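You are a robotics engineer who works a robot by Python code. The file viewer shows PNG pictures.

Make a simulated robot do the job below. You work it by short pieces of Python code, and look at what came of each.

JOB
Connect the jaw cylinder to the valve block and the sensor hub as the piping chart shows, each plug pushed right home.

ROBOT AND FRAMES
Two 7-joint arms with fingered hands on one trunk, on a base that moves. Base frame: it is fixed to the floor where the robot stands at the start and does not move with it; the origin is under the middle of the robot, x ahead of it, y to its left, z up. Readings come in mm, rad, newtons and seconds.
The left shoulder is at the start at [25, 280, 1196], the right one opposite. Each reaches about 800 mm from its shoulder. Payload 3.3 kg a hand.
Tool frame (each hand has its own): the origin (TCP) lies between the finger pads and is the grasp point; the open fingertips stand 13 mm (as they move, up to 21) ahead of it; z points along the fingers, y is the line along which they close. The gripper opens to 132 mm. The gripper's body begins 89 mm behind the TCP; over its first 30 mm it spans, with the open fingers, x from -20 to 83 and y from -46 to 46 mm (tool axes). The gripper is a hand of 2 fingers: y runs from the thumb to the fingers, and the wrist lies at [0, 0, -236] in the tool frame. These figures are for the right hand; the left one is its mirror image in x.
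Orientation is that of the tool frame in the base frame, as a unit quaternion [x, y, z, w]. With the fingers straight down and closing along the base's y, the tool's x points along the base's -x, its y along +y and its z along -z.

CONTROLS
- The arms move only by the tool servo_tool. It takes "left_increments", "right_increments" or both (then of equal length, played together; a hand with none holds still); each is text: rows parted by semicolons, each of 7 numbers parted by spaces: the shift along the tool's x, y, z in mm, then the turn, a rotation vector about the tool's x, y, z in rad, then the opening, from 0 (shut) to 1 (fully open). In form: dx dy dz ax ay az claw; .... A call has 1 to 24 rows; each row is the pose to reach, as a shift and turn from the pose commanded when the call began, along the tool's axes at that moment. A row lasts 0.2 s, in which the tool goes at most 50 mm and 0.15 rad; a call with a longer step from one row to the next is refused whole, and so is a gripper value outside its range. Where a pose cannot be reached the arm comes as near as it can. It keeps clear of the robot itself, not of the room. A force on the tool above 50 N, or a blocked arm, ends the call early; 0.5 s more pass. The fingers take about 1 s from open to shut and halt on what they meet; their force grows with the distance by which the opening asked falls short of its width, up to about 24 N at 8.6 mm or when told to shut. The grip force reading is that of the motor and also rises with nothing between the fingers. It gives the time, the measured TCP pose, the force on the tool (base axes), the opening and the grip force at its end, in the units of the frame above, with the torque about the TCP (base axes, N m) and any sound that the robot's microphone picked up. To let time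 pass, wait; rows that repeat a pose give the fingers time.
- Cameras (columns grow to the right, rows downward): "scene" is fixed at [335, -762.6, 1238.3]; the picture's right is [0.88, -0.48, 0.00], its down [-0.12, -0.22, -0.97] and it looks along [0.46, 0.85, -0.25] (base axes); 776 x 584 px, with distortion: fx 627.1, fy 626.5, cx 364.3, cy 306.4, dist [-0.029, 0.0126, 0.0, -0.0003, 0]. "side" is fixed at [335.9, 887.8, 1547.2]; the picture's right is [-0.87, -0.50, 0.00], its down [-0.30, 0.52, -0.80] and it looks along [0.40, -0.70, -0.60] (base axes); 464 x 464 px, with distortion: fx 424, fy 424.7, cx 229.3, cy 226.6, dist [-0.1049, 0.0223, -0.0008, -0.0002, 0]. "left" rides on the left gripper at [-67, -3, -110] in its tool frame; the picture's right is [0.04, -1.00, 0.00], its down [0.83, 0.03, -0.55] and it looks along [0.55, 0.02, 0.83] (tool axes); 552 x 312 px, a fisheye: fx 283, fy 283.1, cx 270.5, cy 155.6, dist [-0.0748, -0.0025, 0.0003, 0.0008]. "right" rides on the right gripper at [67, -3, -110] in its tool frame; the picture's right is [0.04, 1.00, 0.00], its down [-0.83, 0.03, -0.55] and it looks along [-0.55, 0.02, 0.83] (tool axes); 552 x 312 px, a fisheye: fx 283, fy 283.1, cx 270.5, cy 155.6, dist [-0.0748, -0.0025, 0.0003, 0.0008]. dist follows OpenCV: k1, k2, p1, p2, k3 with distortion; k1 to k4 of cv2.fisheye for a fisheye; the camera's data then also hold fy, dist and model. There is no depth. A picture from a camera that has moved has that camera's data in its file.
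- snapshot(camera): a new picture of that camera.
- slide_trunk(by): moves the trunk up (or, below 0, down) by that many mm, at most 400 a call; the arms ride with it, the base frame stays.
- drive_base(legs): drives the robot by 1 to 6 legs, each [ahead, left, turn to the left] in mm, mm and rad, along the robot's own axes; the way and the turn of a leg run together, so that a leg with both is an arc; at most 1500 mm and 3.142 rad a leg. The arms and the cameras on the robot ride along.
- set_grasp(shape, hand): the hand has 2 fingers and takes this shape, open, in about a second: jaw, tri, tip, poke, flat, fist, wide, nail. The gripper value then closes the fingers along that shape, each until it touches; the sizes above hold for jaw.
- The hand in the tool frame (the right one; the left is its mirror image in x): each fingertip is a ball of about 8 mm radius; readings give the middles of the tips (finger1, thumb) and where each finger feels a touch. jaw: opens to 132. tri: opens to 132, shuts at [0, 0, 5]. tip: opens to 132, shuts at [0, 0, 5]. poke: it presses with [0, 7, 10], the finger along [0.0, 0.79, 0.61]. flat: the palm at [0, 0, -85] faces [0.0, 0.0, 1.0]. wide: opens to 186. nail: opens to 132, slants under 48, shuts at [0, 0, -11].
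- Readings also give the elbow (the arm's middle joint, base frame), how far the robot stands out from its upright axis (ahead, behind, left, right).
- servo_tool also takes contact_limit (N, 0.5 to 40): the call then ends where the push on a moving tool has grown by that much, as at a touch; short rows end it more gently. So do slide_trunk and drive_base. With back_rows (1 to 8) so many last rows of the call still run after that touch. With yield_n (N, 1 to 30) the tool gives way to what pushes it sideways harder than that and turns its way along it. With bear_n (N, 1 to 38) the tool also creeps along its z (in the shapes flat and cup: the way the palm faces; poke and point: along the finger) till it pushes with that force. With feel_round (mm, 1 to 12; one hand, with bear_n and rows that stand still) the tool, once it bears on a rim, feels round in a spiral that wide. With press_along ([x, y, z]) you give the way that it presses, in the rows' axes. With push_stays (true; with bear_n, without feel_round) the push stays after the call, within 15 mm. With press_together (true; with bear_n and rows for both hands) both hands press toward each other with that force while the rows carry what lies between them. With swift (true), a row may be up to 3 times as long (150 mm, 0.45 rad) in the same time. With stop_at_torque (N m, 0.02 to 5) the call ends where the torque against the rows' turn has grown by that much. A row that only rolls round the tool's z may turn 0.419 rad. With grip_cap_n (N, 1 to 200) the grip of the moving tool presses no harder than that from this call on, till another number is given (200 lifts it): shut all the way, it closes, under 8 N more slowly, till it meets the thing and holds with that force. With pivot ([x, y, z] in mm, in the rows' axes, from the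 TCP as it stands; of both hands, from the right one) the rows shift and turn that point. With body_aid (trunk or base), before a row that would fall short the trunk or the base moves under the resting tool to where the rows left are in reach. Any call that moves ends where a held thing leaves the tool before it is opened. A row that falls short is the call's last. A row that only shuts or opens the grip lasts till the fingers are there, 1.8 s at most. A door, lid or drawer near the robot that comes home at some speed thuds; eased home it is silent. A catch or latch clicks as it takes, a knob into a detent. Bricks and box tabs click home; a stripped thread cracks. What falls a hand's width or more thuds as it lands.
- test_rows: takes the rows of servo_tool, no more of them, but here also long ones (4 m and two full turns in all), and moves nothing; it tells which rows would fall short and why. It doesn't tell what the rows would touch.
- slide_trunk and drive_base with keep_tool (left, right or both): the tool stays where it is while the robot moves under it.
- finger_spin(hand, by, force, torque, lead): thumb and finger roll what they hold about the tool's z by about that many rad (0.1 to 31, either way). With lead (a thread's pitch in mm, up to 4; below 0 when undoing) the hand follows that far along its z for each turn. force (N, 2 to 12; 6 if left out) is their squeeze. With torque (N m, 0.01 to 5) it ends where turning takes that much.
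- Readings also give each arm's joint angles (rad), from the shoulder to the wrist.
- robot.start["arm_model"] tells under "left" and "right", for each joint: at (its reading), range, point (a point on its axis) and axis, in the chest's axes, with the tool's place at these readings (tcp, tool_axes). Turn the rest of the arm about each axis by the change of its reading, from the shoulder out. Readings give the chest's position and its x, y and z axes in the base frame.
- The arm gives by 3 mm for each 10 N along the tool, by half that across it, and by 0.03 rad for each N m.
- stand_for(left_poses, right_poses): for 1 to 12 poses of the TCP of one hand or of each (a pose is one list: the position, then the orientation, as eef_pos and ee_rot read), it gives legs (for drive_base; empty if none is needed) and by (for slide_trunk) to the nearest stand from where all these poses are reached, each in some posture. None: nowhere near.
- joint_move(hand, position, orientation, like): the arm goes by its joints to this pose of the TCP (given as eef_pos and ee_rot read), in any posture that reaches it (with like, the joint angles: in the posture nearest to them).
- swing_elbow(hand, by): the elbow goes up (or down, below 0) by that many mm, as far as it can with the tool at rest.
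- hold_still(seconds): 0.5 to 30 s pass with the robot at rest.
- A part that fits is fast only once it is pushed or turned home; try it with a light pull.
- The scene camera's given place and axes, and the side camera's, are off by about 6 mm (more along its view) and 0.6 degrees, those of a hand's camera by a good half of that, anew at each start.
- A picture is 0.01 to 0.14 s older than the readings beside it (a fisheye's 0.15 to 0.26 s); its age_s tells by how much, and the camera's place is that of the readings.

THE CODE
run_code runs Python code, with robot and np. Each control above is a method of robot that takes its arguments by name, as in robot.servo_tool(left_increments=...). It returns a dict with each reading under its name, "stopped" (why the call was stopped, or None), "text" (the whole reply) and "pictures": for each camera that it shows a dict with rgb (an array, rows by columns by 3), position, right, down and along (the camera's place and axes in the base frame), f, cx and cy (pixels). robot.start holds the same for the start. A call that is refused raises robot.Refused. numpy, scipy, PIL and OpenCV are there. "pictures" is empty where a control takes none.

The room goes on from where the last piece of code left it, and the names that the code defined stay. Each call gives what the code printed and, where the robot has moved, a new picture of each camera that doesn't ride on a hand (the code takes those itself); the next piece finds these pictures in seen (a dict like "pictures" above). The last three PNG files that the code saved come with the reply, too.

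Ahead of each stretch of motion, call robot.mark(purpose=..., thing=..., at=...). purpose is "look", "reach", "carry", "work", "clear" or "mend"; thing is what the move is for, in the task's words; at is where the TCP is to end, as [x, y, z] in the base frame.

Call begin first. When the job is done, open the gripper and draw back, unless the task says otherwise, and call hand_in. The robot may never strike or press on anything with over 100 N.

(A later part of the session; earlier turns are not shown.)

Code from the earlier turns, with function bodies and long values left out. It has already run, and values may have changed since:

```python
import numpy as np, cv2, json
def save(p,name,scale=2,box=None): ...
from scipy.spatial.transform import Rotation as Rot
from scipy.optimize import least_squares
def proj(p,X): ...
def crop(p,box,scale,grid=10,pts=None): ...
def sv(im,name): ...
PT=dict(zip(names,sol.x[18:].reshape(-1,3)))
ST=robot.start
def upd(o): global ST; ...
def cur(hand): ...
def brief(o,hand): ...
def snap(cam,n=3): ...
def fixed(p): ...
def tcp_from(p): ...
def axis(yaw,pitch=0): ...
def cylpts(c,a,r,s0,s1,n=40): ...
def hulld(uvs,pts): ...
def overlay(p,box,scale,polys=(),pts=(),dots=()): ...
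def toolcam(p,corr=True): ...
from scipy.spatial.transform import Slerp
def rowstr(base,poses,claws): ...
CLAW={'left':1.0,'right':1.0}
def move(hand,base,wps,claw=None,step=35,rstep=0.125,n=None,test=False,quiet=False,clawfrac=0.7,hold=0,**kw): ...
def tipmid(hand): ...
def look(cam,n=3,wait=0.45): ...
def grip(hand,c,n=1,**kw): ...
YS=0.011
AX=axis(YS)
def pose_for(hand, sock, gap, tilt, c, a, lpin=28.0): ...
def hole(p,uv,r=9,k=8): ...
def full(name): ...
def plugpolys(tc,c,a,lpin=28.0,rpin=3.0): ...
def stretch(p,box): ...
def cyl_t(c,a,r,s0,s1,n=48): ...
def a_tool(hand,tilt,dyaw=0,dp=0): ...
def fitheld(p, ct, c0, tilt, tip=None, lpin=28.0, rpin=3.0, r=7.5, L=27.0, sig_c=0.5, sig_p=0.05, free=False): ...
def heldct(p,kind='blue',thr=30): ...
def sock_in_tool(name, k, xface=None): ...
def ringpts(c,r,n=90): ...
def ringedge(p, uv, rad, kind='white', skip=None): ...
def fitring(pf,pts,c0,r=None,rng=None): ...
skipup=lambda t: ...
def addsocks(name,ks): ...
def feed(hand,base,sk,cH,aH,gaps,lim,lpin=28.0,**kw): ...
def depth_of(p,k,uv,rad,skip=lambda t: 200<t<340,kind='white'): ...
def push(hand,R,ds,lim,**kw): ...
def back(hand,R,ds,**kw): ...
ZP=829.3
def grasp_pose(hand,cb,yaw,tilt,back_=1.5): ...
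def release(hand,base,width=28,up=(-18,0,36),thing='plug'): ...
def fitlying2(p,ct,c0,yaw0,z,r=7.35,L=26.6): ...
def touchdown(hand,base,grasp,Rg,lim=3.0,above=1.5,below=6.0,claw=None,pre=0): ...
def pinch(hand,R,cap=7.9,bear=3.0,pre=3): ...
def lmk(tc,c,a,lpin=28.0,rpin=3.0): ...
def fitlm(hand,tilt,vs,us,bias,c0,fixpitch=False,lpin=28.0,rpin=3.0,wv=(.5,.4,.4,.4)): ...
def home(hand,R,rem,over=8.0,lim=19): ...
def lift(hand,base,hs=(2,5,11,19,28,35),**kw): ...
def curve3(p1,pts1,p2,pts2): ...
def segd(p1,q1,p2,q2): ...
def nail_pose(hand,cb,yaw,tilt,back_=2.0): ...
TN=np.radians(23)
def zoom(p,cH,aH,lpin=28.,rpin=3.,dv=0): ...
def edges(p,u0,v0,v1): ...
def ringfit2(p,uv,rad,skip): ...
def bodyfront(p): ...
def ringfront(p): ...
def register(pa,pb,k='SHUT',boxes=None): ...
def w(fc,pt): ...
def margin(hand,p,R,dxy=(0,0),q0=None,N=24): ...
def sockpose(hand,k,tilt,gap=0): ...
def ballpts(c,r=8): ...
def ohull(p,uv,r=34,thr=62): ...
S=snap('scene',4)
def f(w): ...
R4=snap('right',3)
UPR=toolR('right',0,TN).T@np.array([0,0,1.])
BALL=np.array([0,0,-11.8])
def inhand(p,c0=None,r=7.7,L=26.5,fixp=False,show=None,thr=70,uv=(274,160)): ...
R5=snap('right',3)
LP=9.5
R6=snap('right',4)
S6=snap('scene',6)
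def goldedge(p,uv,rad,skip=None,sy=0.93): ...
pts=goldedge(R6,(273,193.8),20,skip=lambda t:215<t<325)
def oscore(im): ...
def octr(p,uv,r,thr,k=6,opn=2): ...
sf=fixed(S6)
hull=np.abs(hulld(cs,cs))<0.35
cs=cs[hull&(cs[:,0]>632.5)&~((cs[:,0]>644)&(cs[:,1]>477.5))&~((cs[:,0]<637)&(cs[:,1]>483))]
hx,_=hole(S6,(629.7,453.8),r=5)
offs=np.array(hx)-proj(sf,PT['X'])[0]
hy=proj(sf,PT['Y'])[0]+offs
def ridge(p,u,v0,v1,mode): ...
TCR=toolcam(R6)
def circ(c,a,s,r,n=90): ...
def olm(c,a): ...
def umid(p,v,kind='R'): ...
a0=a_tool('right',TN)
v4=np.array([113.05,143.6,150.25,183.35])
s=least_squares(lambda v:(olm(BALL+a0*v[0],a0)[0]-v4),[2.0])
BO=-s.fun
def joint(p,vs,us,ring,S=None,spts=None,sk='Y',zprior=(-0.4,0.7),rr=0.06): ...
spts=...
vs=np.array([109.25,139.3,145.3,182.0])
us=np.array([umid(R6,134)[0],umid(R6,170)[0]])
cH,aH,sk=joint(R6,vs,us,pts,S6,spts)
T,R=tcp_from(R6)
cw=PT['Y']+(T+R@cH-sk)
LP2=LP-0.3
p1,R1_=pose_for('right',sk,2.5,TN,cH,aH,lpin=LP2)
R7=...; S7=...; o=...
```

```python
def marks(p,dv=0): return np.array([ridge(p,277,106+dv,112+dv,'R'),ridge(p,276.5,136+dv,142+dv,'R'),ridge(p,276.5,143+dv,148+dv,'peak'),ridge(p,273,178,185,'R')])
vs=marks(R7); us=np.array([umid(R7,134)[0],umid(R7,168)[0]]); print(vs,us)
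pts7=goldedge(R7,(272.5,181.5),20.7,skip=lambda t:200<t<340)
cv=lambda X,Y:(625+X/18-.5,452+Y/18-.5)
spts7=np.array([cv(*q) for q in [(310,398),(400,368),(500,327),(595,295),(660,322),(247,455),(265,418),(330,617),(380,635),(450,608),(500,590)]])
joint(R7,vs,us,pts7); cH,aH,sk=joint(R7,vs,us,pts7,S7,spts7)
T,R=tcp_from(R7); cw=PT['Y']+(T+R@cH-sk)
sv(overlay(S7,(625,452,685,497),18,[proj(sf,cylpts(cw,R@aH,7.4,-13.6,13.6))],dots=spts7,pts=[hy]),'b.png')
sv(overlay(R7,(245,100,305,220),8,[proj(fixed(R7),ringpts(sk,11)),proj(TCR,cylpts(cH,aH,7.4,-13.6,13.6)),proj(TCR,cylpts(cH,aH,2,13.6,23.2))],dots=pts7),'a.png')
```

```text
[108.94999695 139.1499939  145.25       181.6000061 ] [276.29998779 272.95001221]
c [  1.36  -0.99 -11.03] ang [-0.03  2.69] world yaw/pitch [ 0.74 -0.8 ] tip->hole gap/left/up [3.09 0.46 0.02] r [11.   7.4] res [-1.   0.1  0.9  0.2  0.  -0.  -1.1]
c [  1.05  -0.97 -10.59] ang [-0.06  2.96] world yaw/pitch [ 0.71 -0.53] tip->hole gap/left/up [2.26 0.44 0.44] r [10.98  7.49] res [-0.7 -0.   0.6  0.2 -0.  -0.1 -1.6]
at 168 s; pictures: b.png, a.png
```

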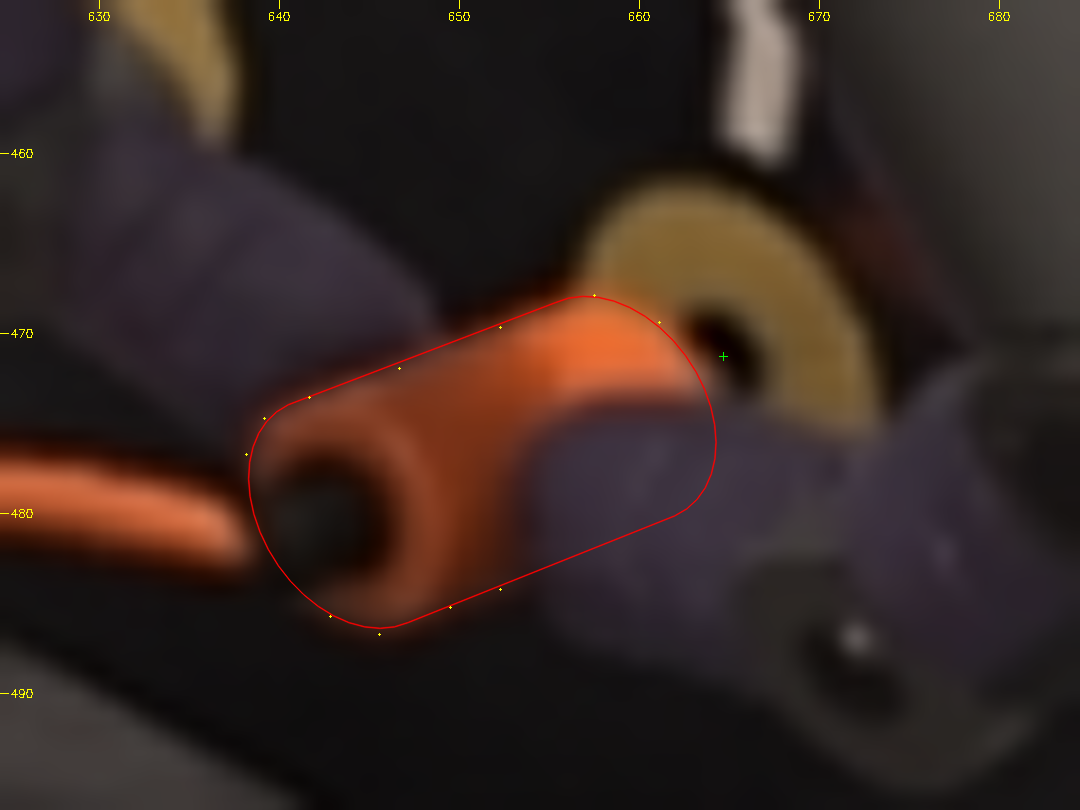

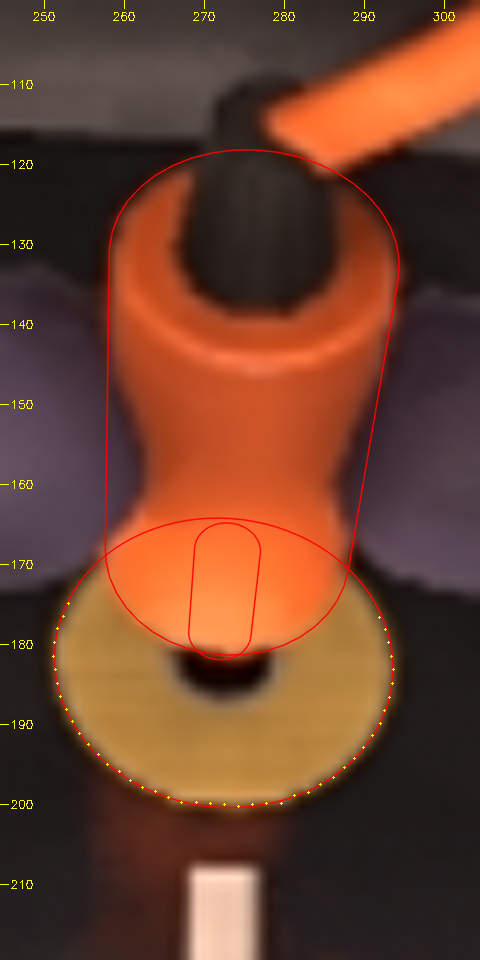

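```python
robot.mark(purpose='work',thing='orange lead plug into HUB Y',at=[float(x) for x in T+AX*12])
o=feed('right',(T,R),sk-[0,0,0.1],cH,aH,[1.5,0,-1.5,-3,-4.5,-6,-7.5,-9,-10.5],3.5,lpin=LP2)
R8=snap('right',4); S8=snap('scene',6); print(tcp_from(R8)[0],T)
sv(np.hstack([crop(R7,(245,100,305,220),8),crop(R8,(245,100,305,220),8)]),'a.png'); sv(overlay(S8,(625,452,685,497),14,pts=[hy]),'b.png')
```

```text
t 169.7 stopped: stopped in row 7 (right hand): the force on the tool changed by as much as was asked; the commanded pose now lies on the row's line, as far along as the tool got
   right_eef_pos: [951.8, -347.5, 861.8]
   right_ee_rot: [-0.012, 0.985, 0.001, 0.17]
   right_force: [-0.6, -1.0, -1.3]
   right_torque: [-0.01, -0.03, -0.01]
   right_gripper_width: 8.3
   right_grip_force: 20.4
   right_shape: nail
   right_fingertips: [[-0.2, 12.1, -11.3], [-0.4, -12.6, -11.8]]
   right_touch: [[-1.2, 6.9, -8.8], [-1.5, -6.9, -9.4]]
   right_joint angles: [1.698, 0.621, -2.15, 0.878, -0.862, 0.274, 0.393]
   right_elbow: [647.1, -338.6, 1205.8]
   right joints allow a turn about the tool's z of: [6.283, -3.665]
   robot x, y, heading: [371.4, 94.7, -0.002]
   stopped in row 7 (right hand): the force on the tool changed by as much as was asked; the commanded pose now lies on the row's line, as far along as the tool got
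asked end [ 956.8 -348.5  862.4]
[ 949.51196912 -347.63329262  863.58238306] [ 944.09311846 -349.34938593  862.30040398]
at 170 s; pictures: scene, side, a.png, b.png
```

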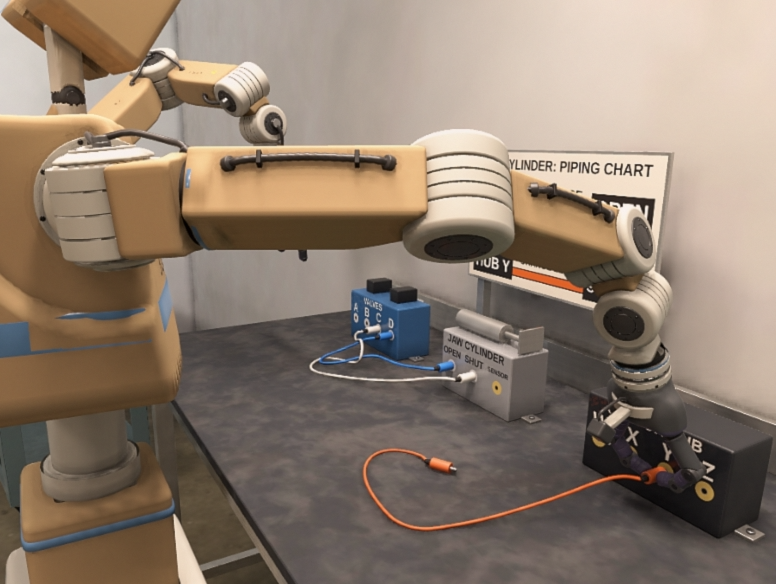

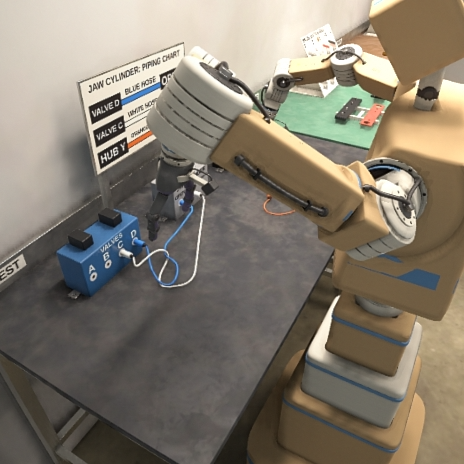

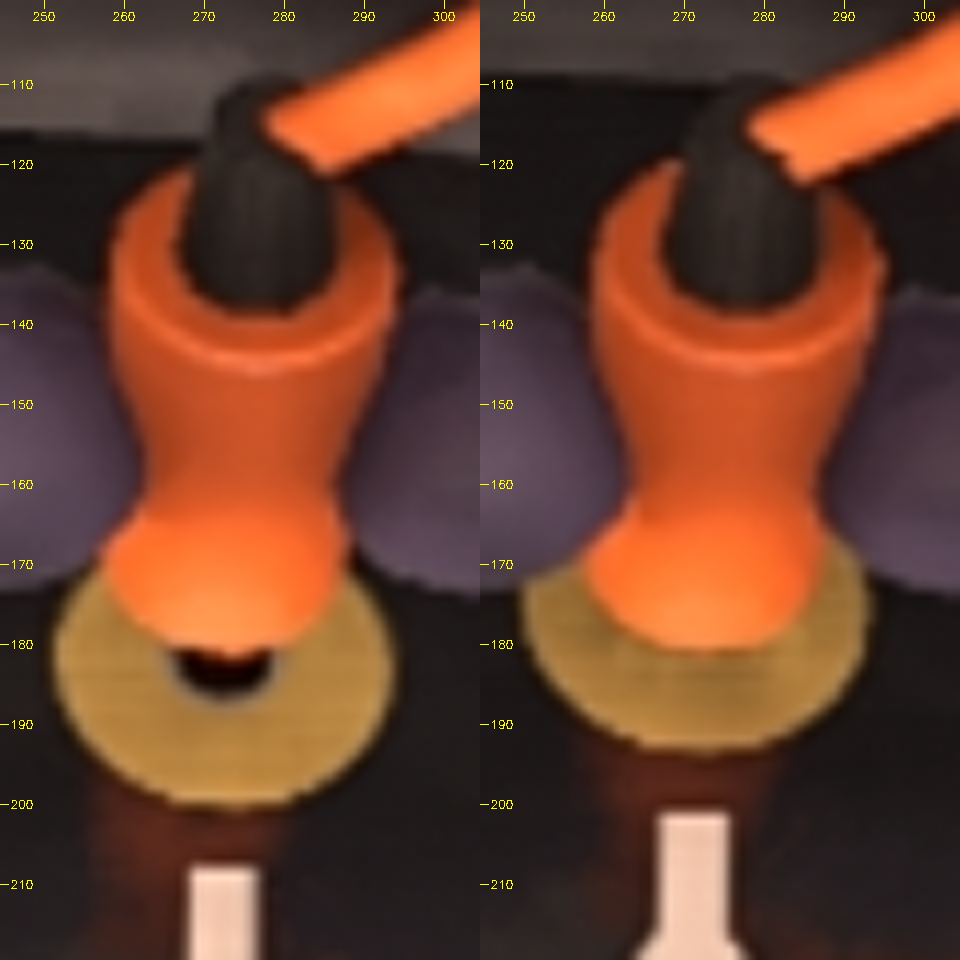

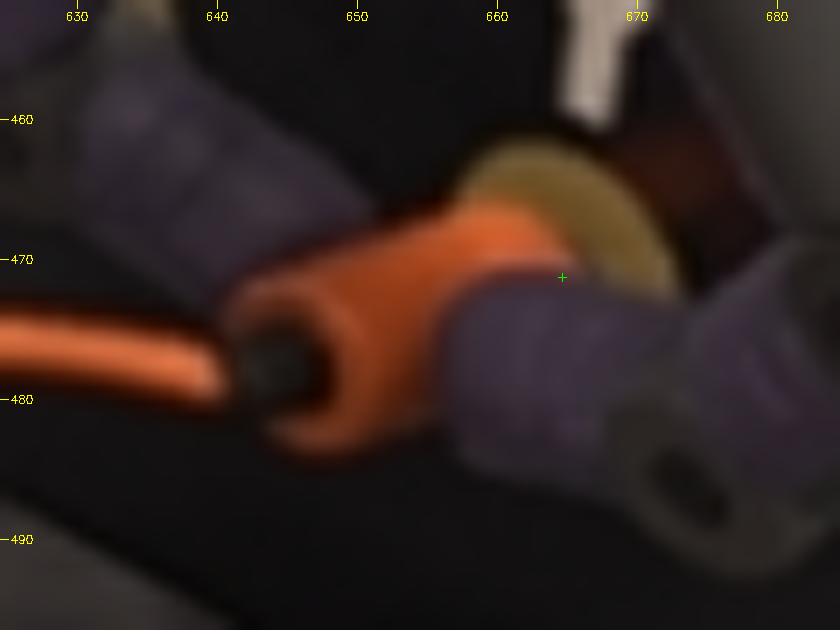

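```python
vs=marks(R8); us=np.array([umid(R8,134)[0],umid(R8,170)[0]]); print(vs,us)
pts8=goldedge(R8,(271.5,173.8),21.3,skip=lambda t:183<t<350)
cv=lambda X,Y:(625+X/14-.5,452+Y/14-.5)
spts8=np.array([cv(*q) for q in [(280,278),(350,250),(420,222),(485,203),(535,220),(222,320),(238,297),(285,443),(322,455),(380,437),(410,425)]])
joint(R8,vs,us,pts8); cH,aH,sk=joint(R8,vs,us,pts8,S8,spts8)
T,R=tcp_from(R8); cw=PT['Y']+(T+R@cH-sk)
sv(overlay(S8,(625,452,685,497),14,[proj(sf,cylpts(cw,R@aH,7.4,-13.6,13.6))],dots=spts8,pts=[hy]),'b.png')
sv(overlay(R8,(245,100,305,220),8,[proj(fixed(R8),ringpts(sk,11)),proj(TCR,cylpts(cH,aH,7.4,-13.6,13.6)),proj(TCR,cylpts(cH,aH,2,13.6,23.2))],dots=pts8),'a.png')
```

```text
[108.65000153 139.1000061  144.44999695 180.55000305] [276.8500061 274.75     ]
c [  1.61  -0.46 -10.73] ang [1.33 1.88] world yaw/pitch [ 1.96 -1.67] tip->hole gap/left/up [-1.82 -1.44 -0.4 ] r [11.   7.4] res [-1.1 -1.   2.1  0.3  0.  -0.  -1.7]
c [  1.39  -0.45 -10.46] ang [1.31 2.11] world yaw/pitch [ 1.94 -1.45] tip->hole gap/left/up [-2.62 -1.48 -0.02] r [10.98  7.32] res [-0.9 -1.   1.9  0.5 -0.  -0.1 -1.9]
at 170 s; pictures: b.png, a.png
```

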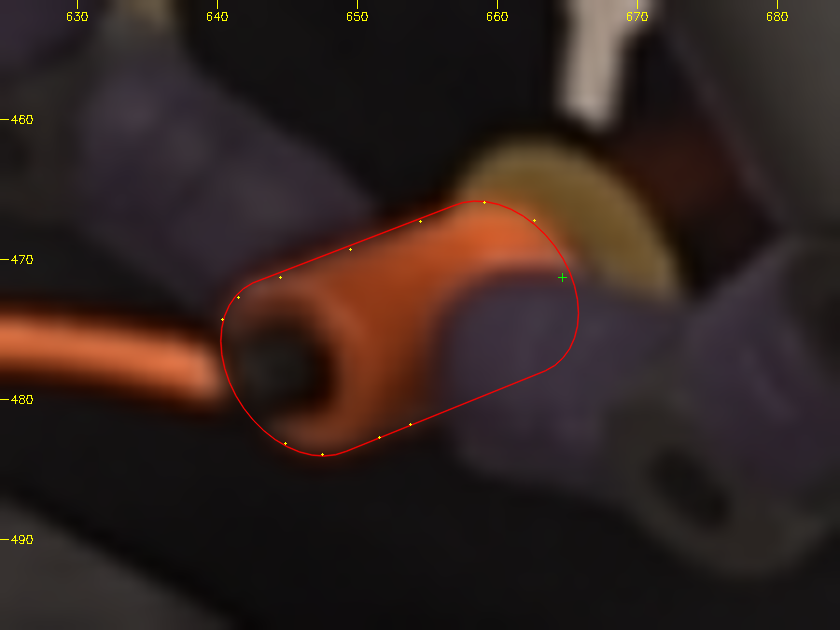

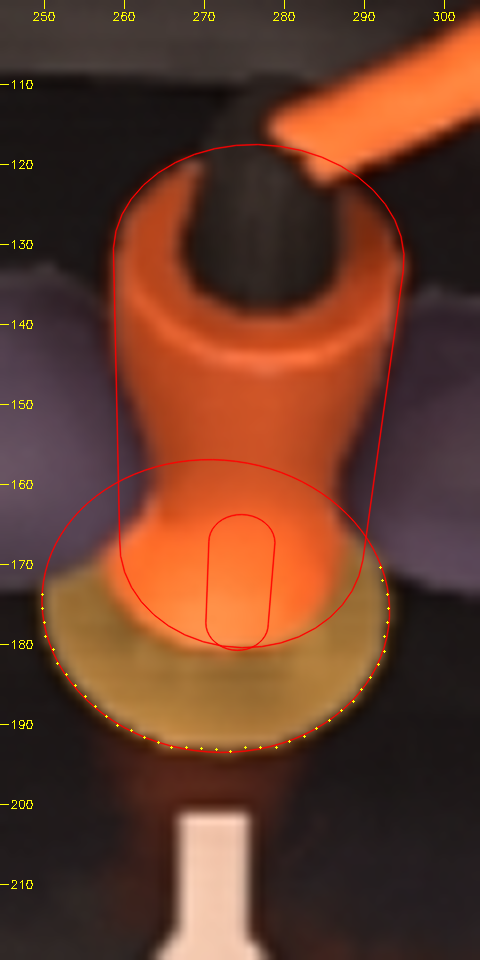

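```python
o=home('right',R,7.0,over=8.0,lim=18)
R9=snap('right',4); S9=snap('scene',6); print(tcp_from(R9)[0],T)
sv(np.hstack([crop(R8,(245,100,305,220),8),crop(R9,(245,100,305,220),8)]),'a.png'); sv(overlay(S9,(625,452,685,497),14,pts=[hy]),'b.png')
```

```text
[ 0.5  3.   6.   7.3  8.6  9.9 11.1 12.4 13.7 15. ]
t 172.3 stopped: stopped in row 10 (right hand): the force on the tool changed by as much as was asked; the commanded pose now lies on the row's line, as far along as the tool got
   right_eef_pos: [958.7, -347.7, 860.3]
   right_ee_rot: [-0.012, 0.986, 0.001, 0.169]
   right_force: [-6.6, -0.7, 0.7]
   right_torque: [0.01, -0.07, 0.02]
   right_gripper_width: 8.9
   right_grip_force: 24.2
   right_shape: nail
   right_fingertips: [[-0.2, 12.1, -11.3], [0.0, -12.2, -12.3]]
   right_touch: [[-0.7, 7.0, -8.8], [-1.6, -6.7, -8.7]]
   right_joint angles: [1.67, 0.567, -2.164, 0.766, -0.859, 0.332, 0.368]
   right_elbow: [653.9, -323.5, 1198.5]
   right joints allow a turn about the tool's z of: [3.491, -3.665]
   robot x, y, heading: [371.4, 94.7, -0.002]
   heard: snap
   stopped in row 10 (right hand): the force on the tool changed by as much as was asked; the commanded pose now lies on the row's line, as far along as the tool got
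[ 957.59183769 -348.345293    861.7633648 ] [ 949.51196912 -347.63329262  863.58238306]
at 172 s; pictures: scene, side, a.png, b.png
```

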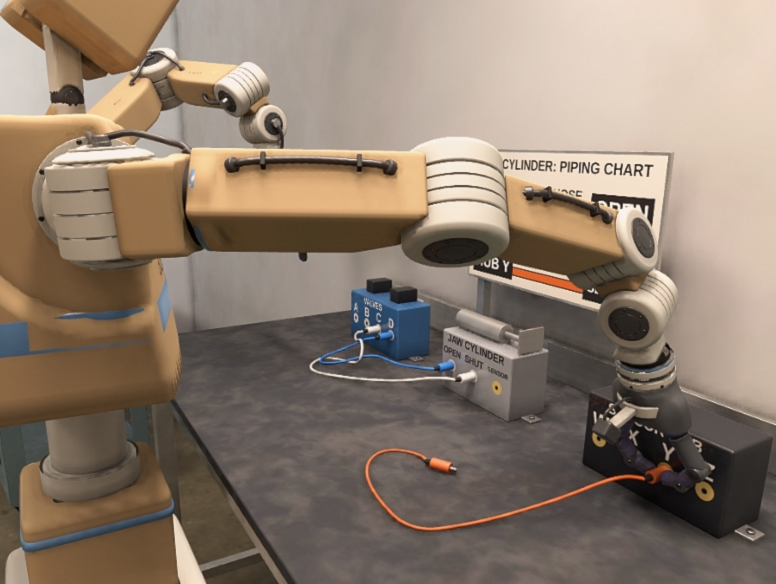

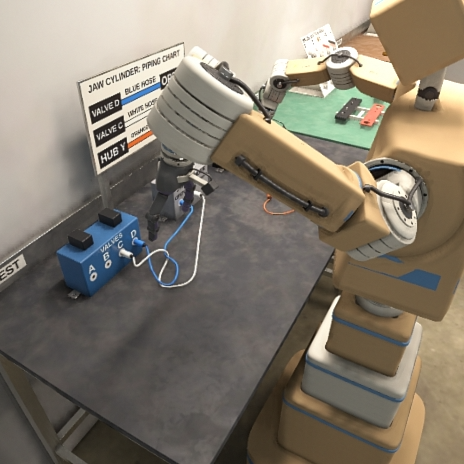

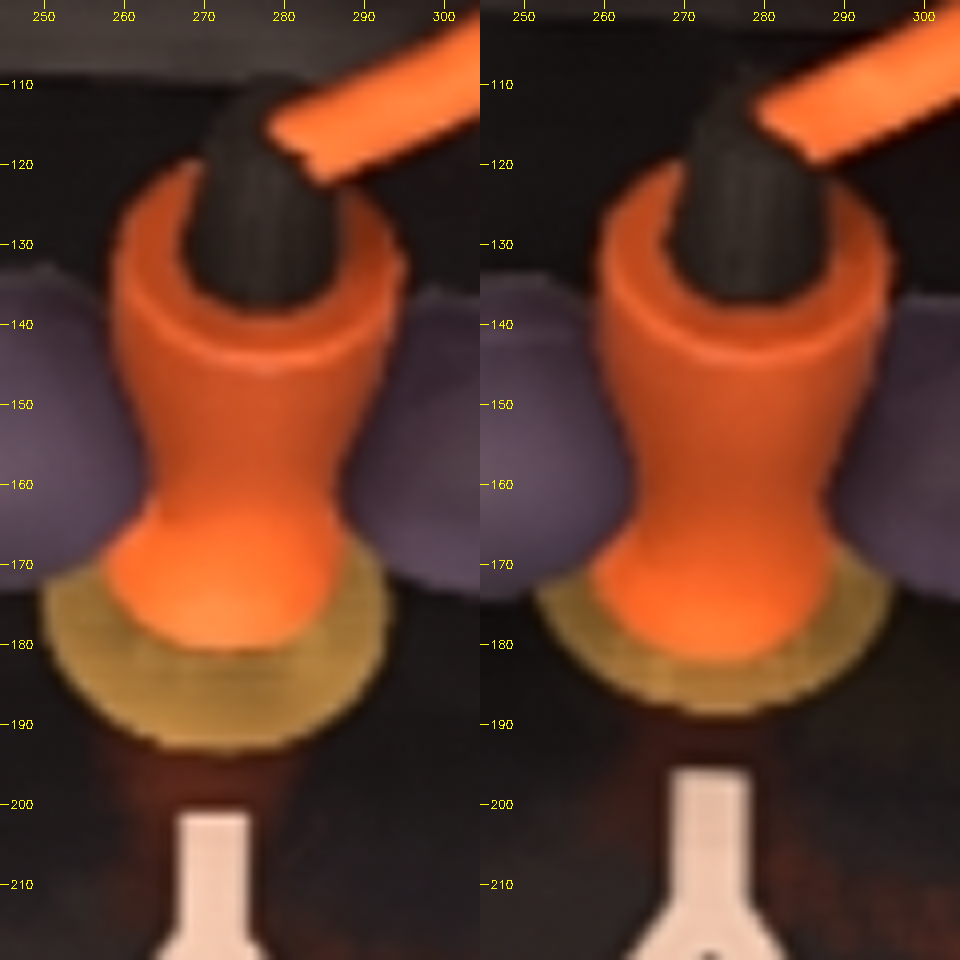

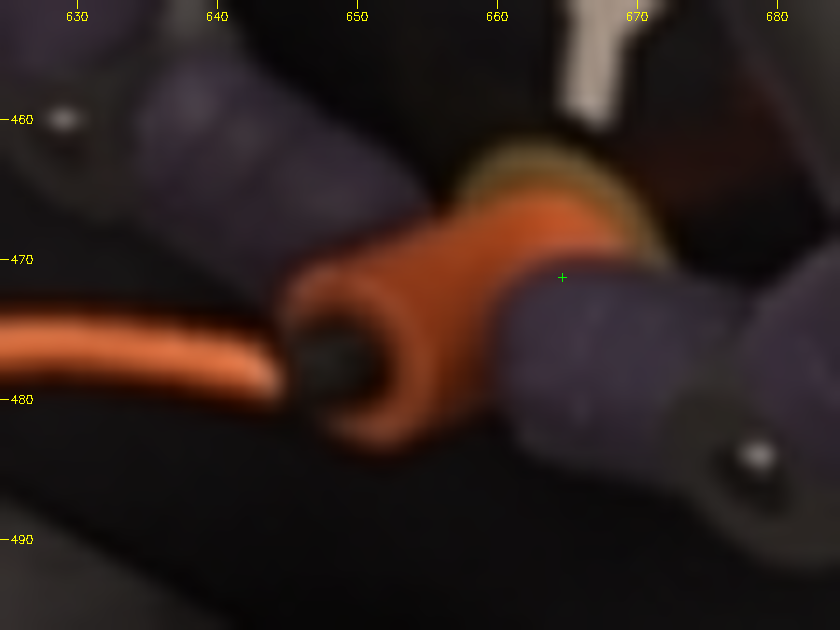

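```python
o=back('right',R,[-1.3,-2.4,-2.4,-2.4]); f0=o['right_mean force'][0]
k_=max(2.4/max(f0+6.6,1),0.25); k_=min(k_,0.5); d=float(np.clip((3.0-f0)*k_,0.3,2.2)); print(f0,k_,d)
o=back('right',R,[-d,-d,-d])
R10=snap('right',4); print(tcp_from(R10)[0])
sv(np.hstack([crop(R9,(245,100,305,220),8),crop(R10,(245,100,305,220),8)]),'a.png')
```

```text
t 173.6 stopped: None
   right_eef_pos: [959.3, -347.7, 861.5]
   right_ee_rot: [-0.012, 0.985, 0.002, 0.169]
   right_force: [-0.6, -1.8, 1.6]
   right_mean force: [-0.26, -1.69, 0.85]
   right_torque: [0.01, -0.04, -0.03]
   right_gripper_width: 8.8
   right_grip_force: 14.0
   right_shape: nail
   right_fingertips: [[-0.2, 12.1, -11.3], [-0.4, -12.1, -11.7]]
   right_touch: [[-0.8, 7.2, -10.6], [-0.4, -8.1, -10.7]]
   right_joint angles: [1.679, 0.581, -2.155, 0.796, -0.862, 0.314, 0.372]
   right_elbow: [649.9, -328.3, 1202.9]
   right joints allow a turn about the tool's z of: [3.491, -3.665]
   robot x, y, heading: [371.3, 94.7, -0.002]
-0.26 0.3785488958990536 1.2340694006309147
t 174.6 stopped: None
   right_eef_pos: [958.9, -347.3, 861.4]
   right_ee_rot: [-0.011, 0.985, 0.003, 0.169]
   right_force: [3.3, -2.3, 0.1]
   right_mean force: [3.64, -2.39, 0.22]
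   right_torque: [0.01, 0.02, 0.0]
   right_gripper_width: 8.3
   right_grip_force: 23.5
   right_shape: nail
   right_fingertips: [[-0.2, 12.1, -11.3], [-0.4, -12.1, -11.7]]
   right_touch: [[-2.2, 6.7, -7.9], [-1.1, -7.8, -9.1]]
   right_joint angles: [1.682, 0.59, -2.152, 0.813, -0.864, 0.304, 0.377]
   right_elbow: [649.6, -328.4, 1199.9]
   right joints allow a turn about the tool's z of: [3.316, -3.665]
   robot x, y, heading: [371.4, 94.7, -0.002]
[ 955.74332085 -347.66230349  862.16119931]
at 175 s; pictures: scene, side, a.png
```

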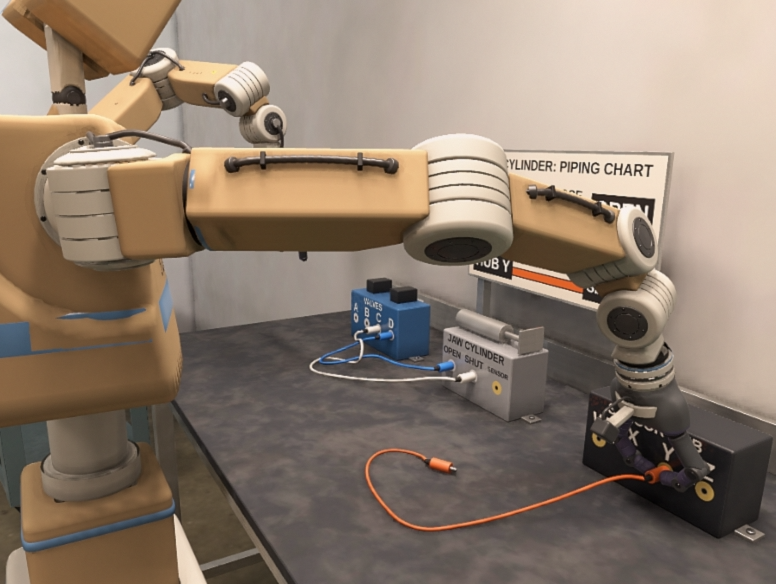

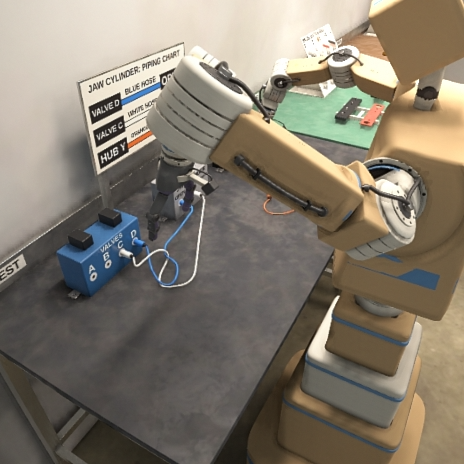

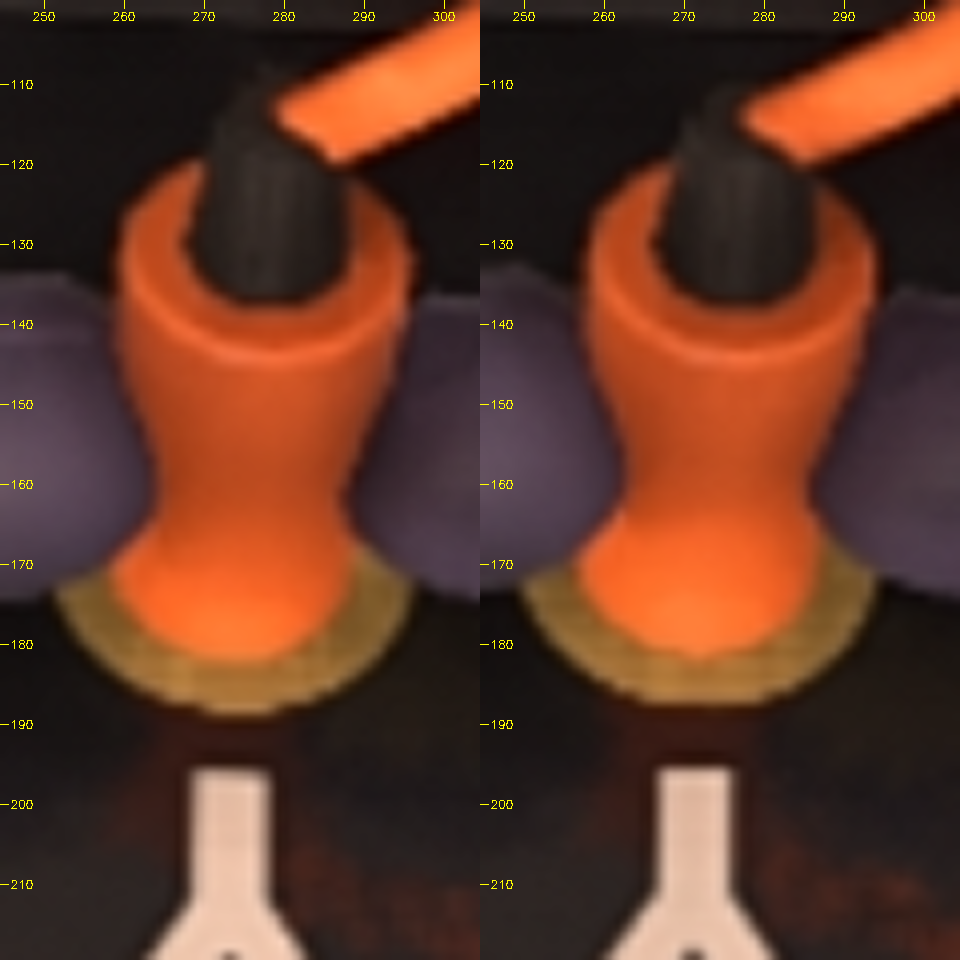

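```python
S10=snap('scene',6); sf=fixed(S10)
ct=octr(S10,(440,464),16,50,opn=4); ct=ct[np.abs(hulld(ct,ct))<0.3]
def f(w): return hulld(proj(sf,cylpts(np.array([w[0],w[1],ZP]),axis(w[2]),w[3],-13.6,13.6)),ct)
s=least_squares(f,[784,-146,np.radians(-49),7.5],loss='cauchy',f_scale=0.3,x_scale=[1,1,.05,1]); print(s.x.round(2),np.degrees(s.x[2]))
cc=np.r_[s.x[:2],ZP]
sv(np.hstack([overlay(S10,(415,445,465,485),11,[proj(sf,cylpts(cc,axis(s.x[2]),s.x[3],-13.6,13.6))],pts=proj(sf,[cc+axis(s.x[2])*23,cc-axis(s.x[2])*23])),crop(S,(415,445,465,485),11)]),'a.png')
```

```text
[ 788.54 -145.82   -1.04    6.86] -59.752674955224194
at 175 s; pictures: a.png
```

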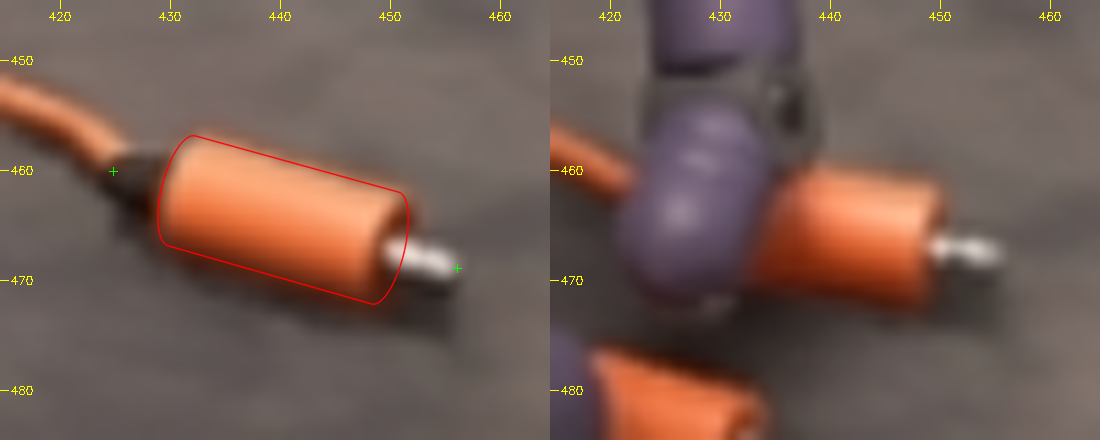

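```python
T,R=tcp_from(R10); b=(np.array([957.0,-347.5,861.8]),R)
c2=np.array([786.8,-145.0,ZP]); y2=np.radians(-59); g2,Rg=nail_pose('right',c2,y2,TN); hov=g2+[0,0,18]
up=np.array([-20,0,38.])
b2=(b[0]+up,R); mid=(np.array([850,-235,905.]),Slerp([0,1],Rot.from_matrix([R,Rg]))(0.55).as_matrix())
wps=[mid,(hov+[3,-3,22],Rg),(hov,Rg)]
o=move('right',b,[b2]+wps,test=True,step=36)
if 'every row is in reach' in o['text']:
    b2=release('right',b,width=26,up=up,thing='orange plug in HUB Y')
    R11=snap('right',2)
    if not ST['stopped']:
        robot.mark(purpose='reach',thing='second orange lead plug',at=[float(x) for x in g2])
        o=move('right',b2,wps,claw=30/132,step=36,hold=2)
        R12=snap('right',4); save(R12,'a.png',2.2); save(R11,'b.png',1.5)
```

```text
12 rows: every row is in reach
right fingertips at the last pose, as now bent (base frame): [[796.0, -137.0, 848.0], [774.0, -150.0, 848.0]]
t 177.3 stopped: None
   right_eef_pos: [935.2, -347.7, 900.2]
   right_ee_rot: [-0.012, 0.985, 0.002, 0.169]
   right_force: [-0.9, 0.0, 0.1]
   right_torque: [-0.01, 0.0, -0.02]
   right_gripper_width: 26.7
   right_grip_force: 0.0
   right_shape: nail
   right_fingertips: [[0.4, 21.4, -10.7], [-0.4, -22.3, -11.4]]
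   right_joint angles: [1.806, 0.716, -2.105, 1.058, -0.963, 0.206, 0.408]
   right_elbow: [629.8, -359.1, 1229.1]
   right joints allow a turn about the tool's z of: [2.967, -3.665]
   robot x, y, heading: [371.3, 94.7, -0.002]
13 rows
t 180.7 stopped: None
   right_eef_pos: [788.0, -146.8, 837.2]
   right_ee_rot: [0.481, 0.854, -0.097, 0.175]
   right_force: [1.0, 0.2, 0.1]
   right_mean force: [0.26, 0.18, -0.1]
   right_torque: [-0.03, 0.01, -0.03]
   right_gripper_width: 29.2
   right_grip_force: 0.1
   right_shape: nail
   right_fingertips: [[-0.1, 22.6, -11.0], [-0.1, -22.5, -11.6]]
   right_joint angles: [1.782, 0.155, -2.166, 1.721, -1.323, -0.127, 2.569]
   right_elbow: [682.4, -206.0, 1229.0]
   right joints allow a turn about the tool's z of: [0.349, -5.585]
   robot x, y, heading: [371.3, 94.7, -0.002]
at 181 s; pictures: scene, side, a.png, b.png
```

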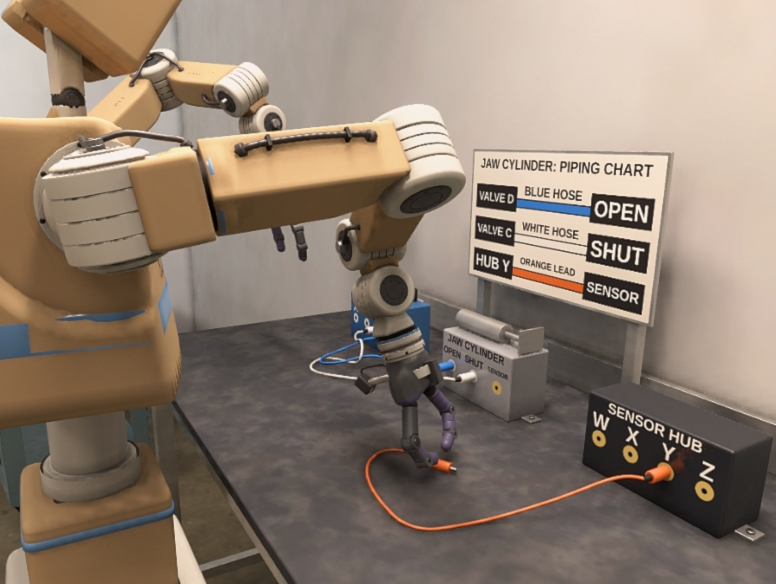

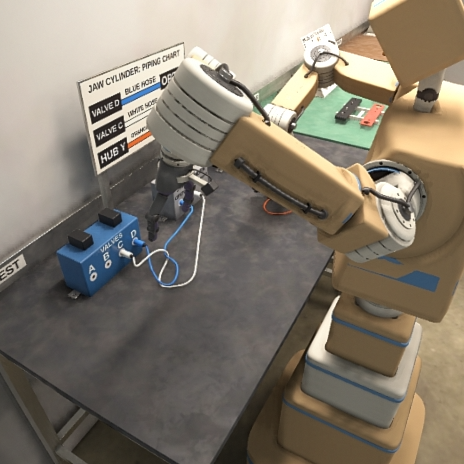

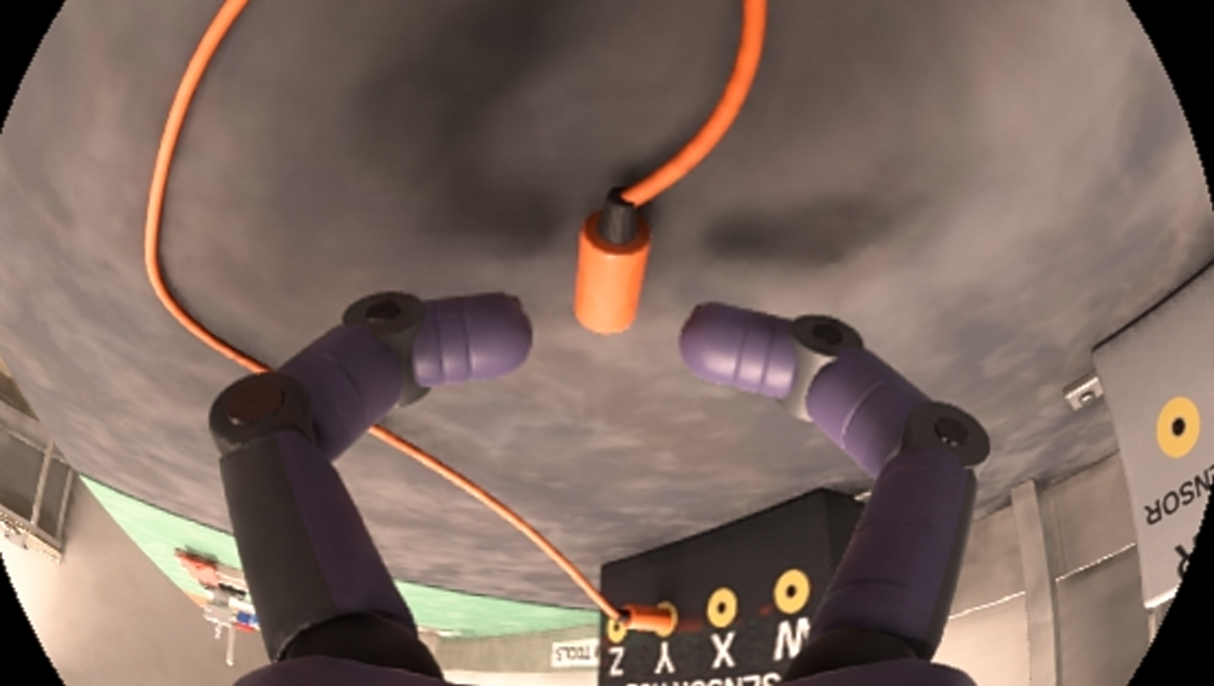

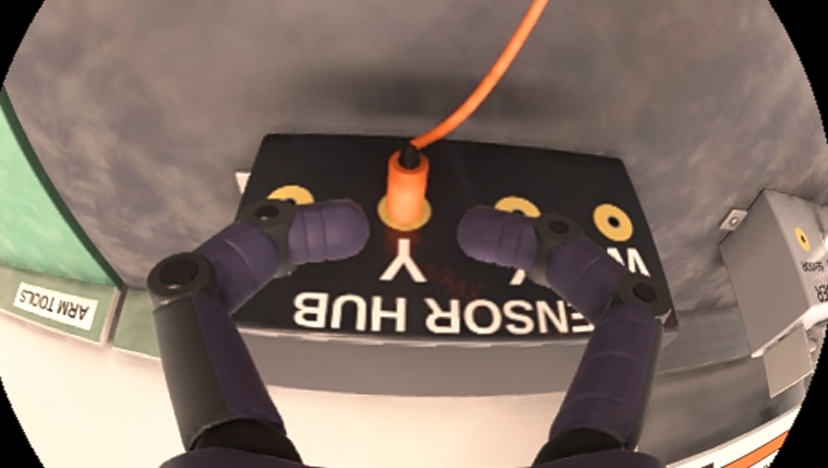

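```python
pf=fixed(R12); T,R=tcp_from(R12); print(T,hov)
ct=ohull(R12,(277,124),r=36,thr=70)
def f(w): return hulld(proj(pf,cylpts(np.array([w[0],w[1],ZP]),axis(w[2]),w[3],-w[4]/2,w[4]/2)),ct)
s=least_squares(f,[*c2[:2],y2,7.5,28],loss='cauchy',f_scale=0.3,x_scale=[1,1,.05,1,1]); print(s.x.round(2),np.degrees(s.x[2]).round(1),np.median(abs(s.fun)))
c2=np.r_[s.x[:2],ZP]; y2=s.x[2]
sv(overlay(R12,(200,70,350,190),5,[proj(pf,cylpts(c2,axis(y2),s.x[3],-s.x[4]/2,s.x[4]/2))],dots=ct),'b.png')
if np.median(abs(s.fun))<0.25 and abs(s.x[4]-26.5)<1.5 and np.linalg.norm(c2[:2]-[786.8,-145])<6:
    g2,Rg=nail_pose('right',c2,y2,TN,back_=2.3)
    ps=[(g2+[0,0,z],Rg) for z in (13,8,4,2,1,0,-0.8,-1.6,-2.4,-3.2,-4)]
    CLAW['right']=23/132
    o=upd(robot.servo_tool(right_increments=rowstr((T,R),ps,[CLAW['right']]*len(ps)),contact_limit=2.5)); brief(o,'right'); print(g2)
    R13=snap('right',4); sv(crop(R13,(150,70,430,200),4),'a.png'); print(tcp_from(R13)[0])
```

```text
[ 785.70860404 -145.4111739   840.15976885] [ 788.49787972 -146.66078397  838.17444661]
[ 786.79 -146.5    -1.05    7.85   24.73] -60.4 0.12247924125728105
at 181 s; pictures: b.png
```

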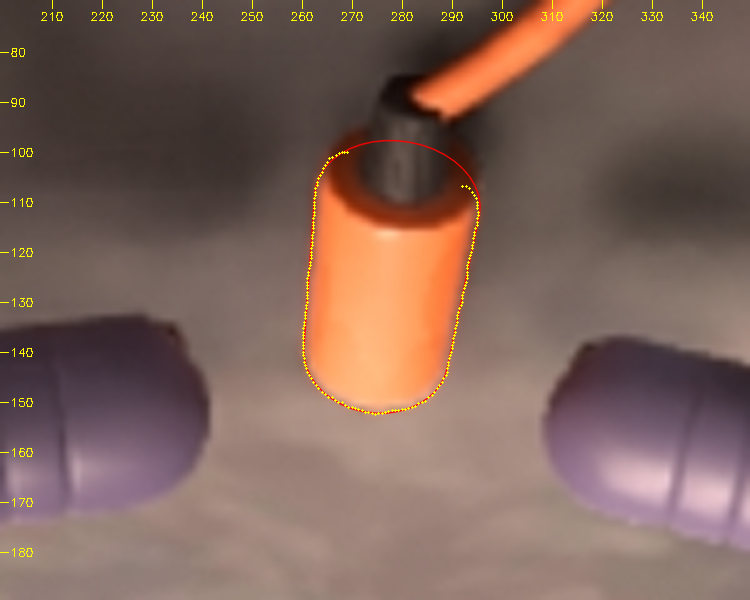

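```python
dz=T[2]-838.5; ctf=ct[ct[:,1]>112]
def f(w): return hulld(proj(pf,cylpts(np.array([w[0],w[1],ZP+dz]),axis(w[2]),w[3],-13.25,13.25)),ctf)
s=least_squares(f,[*c2[:2],y2,7.7],loss='cauchy',f_scale=0.3,x_scale=[1,1,.05,1]); print(s.x.round(2),np.degrees(s.x[2]).round(1),np.median(abs(s.fun)))
c2=np.r_[s.x[:2],ZP]; y2=s.x[2]; Tt=T-[0,0,dz]
if np.median(abs(s.fun))<0.25 and np.linalg.norm(c2[:2]-[786.8,-145])<6:
    g2,Rg=nail_pose('right',c2,y2,TN,back_=1.0)
    ps=[(g2+[0,0,z],Rg) for z in (13,8,4,2,1,0,-0.8,-1.6,-2.4,-3.2,-4)]
    CLAW['right']=23/132
    o=upd(robot.servo_tool(right_increments=rowstr((Tt,R),ps,[CLAW['right']]*len(ps)),contact_limit=2.5)); brief(o,'right'); print(g2)
    R13=snap('right',4); sv(crop(R13,(150,70,430,200),4),'a.png'); print(tcp_from(R13)[0])
```

```text
[ 785.08 -143.83   -1.06    7.72] -60.5 0.11855533502414772
t 183.0 stopped: stopped in row 9 (right hand): the force on the tool changed by as much as was asked; the commanded pose now lies on the row's line, as far along as the tool got
   right_eef_pos: [788.3, -147.0, 818.6]
   right_ee_rot: [0.493, 0.846, -0.102, 0.172]
   right_force: [0.7, -0.4, 0.9]
   right_torque: [0.0, -0.01, -0.01]
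   right_gripper_width: 23.6
   right_grip_force: 0.0
   right_shape: nail
   right_fingertips: [[0.2, 20.3, -10.8], [-0.2, -20.0, -11.1]]
   right_touch: [-, [5.3, -13.8, -2.4]]
   right_joint angles: [1.744, 0.133, -2.201, 1.658, -1.288, -0.129, 2.569]
   right_elbow: [685.2, -201.4, 1216.3]
   right joints allow a turn about the tool's z of: [0.524, -5.585]
   robot x, y, heading: [371.3, 94.7, -0.002]
   stopped in row 9 (right hand): the force on the tool changed by as much as was asked; the commanded pose now lies on the row's line, as far along as the tool got
[ 787.23027981 -146.4087975   820.17444661]
[ 788.11044311 -146.82832691  820.26867731]
at 183 s; pictures: scene, side, a.png
```

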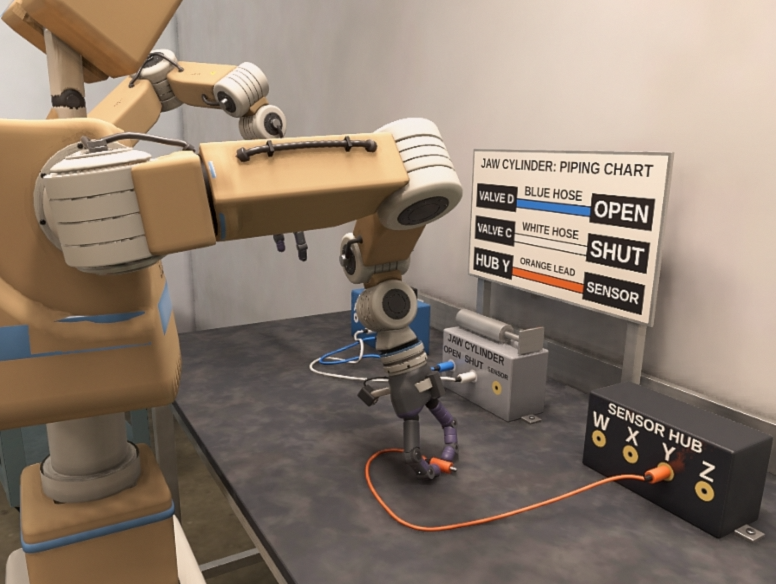

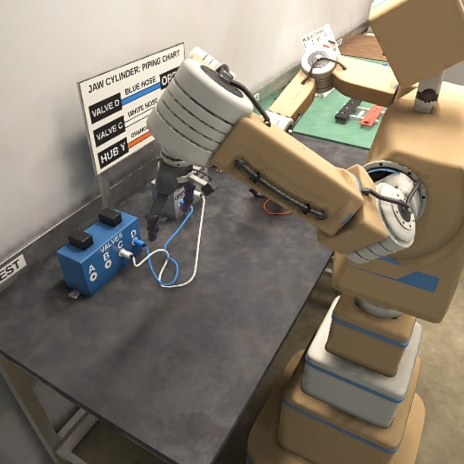

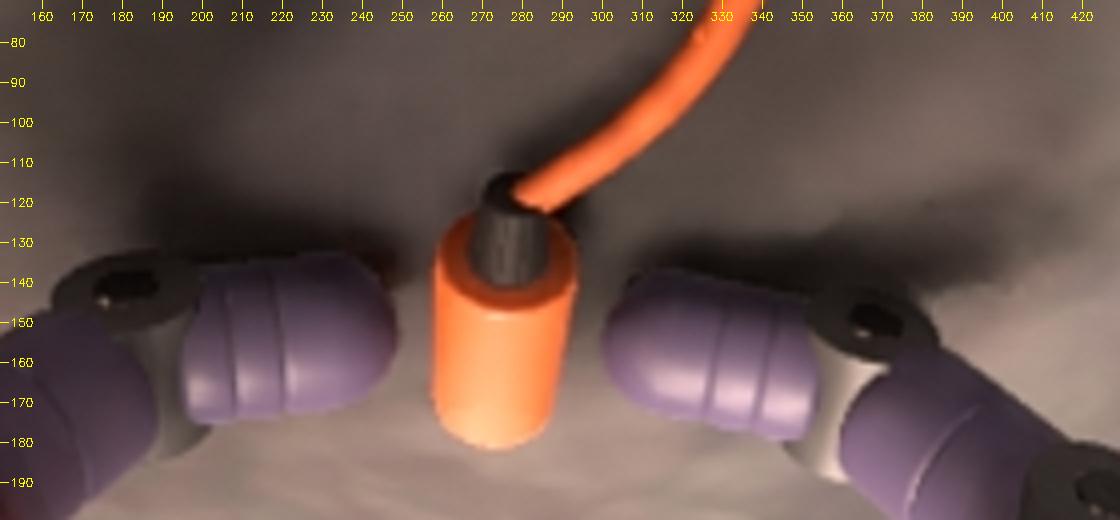

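```python
o=pinch('right',Rg,cap=7.9,bear=3.0,pre=2)
R14=snap('right',3)
if not o['stopped'] and 8<o['right_gripper_width']<16.5:
    cH=np.array([1.0,-0.95,-10.7]); aH=a_tool('right',TN,np.radians(-0.3),np.radians(3.0))
    pS,RS=pose_for('right',PT['SENSOR']+[-2,0.8,0.8],9,TN,cH,aH,lpin=LP2); print(pS)
    robot.mark(purpose='carry',thing='second orange lead plug to SENSOR',at=[float(x) for x in pS+AX*18.5])
    bb=cur('right')
    o=lift('right',bb,hs=(3,9,17,26,34),grip_cap_n=200); baseR=(bb[0]+[0,0,34],bb[1])
    mid=(np.array([850,-85,872.]),Slerp([0,1],Rot.from_matrix([baseR[1],RS]))(0.7).as_matrix())
    wps=[mid,(pS-AX*22+[0,-3,1],RS),(pS,RS)]
    o=move('right',baseR,wps+[(pS+AX*28,RS)],test=True,step=28)
R15=snap('right',3); sv(np.vstack([crop(R14,(150,70,430,200),4),crop(R15,(150,70,430,200),4)]),'a.png')
```

```text
t 185.7 stopped: None
   right_eef_pos: [789.0, -146.4, 819.3]
   right_ee_rot: [0.493, 0.846, -0.102, 0.172]
   right_force: [-0.5, -1.2, 2.5]
   right_mean force: [-0.32, -0.21, 2.18]
   right_torque: [0.04, 0.02, -0.02]
   right_gripper_width: 11.9
   right_grip_force: 5.3
   right_shape: nail
   right_fingertips: [[0.7, 11.7, -12.2], [0.1, -14.0, -12.6]]
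   right_touch: [[0.4, 7.6, -11.2], [2.1, -7.8, -9.5]]
   right_joint angles: [1.742, 0.131, -2.201, 1.656, -1.288, -0.129, 2.569]
   right_elbow: [685.3, -200.5, 1217.0]
   right joints allow a turn about the tool's z of: [0.524, -5.585]
   robot x, y, heading: [371.3, 94.7, -0.002]
[936.77366531 -43.44577684 861.80483919]
t 187.2 stopped: None
   right_eef_pos: [787.8, -147.8, 851.1]
   right_ee_rot: [0.493, 0.847, -0.101, 0.173]
   right_force: [0.6, -0.4, -0.9]
   right_torque: [0.02, -0.02, 0.0]
   right_gripper_width: 10.1
   right_grip_force: 10.8
   right_shape: nail
   right_fingertips: [[0.2, 12.0, -10.7], [0.1, -12.8, -12.2]]
   right_touch: [[0.1, 7.2, -11.0], [0.0, -8.5, -11.3]]
   right_joint angles: [1.817, 0.159, -2.154, 1.723, -1.342, -0.08, 2.585]
   right_elbow: [683.0, -207.9, 1238.6]
   right joints allow a turn about the tool's z of: [0.349, -5.585]
   robot x, y, heading: [371.3, 94.7, -0.002]
12 rows: every row is in reach
right fingertips at the last pose, as now bent (base frame): [[961.0, -33.0, 870.0], [961.0, -58.0, 871.0]]
at 187 s; pictures: scene, side, a.png
```

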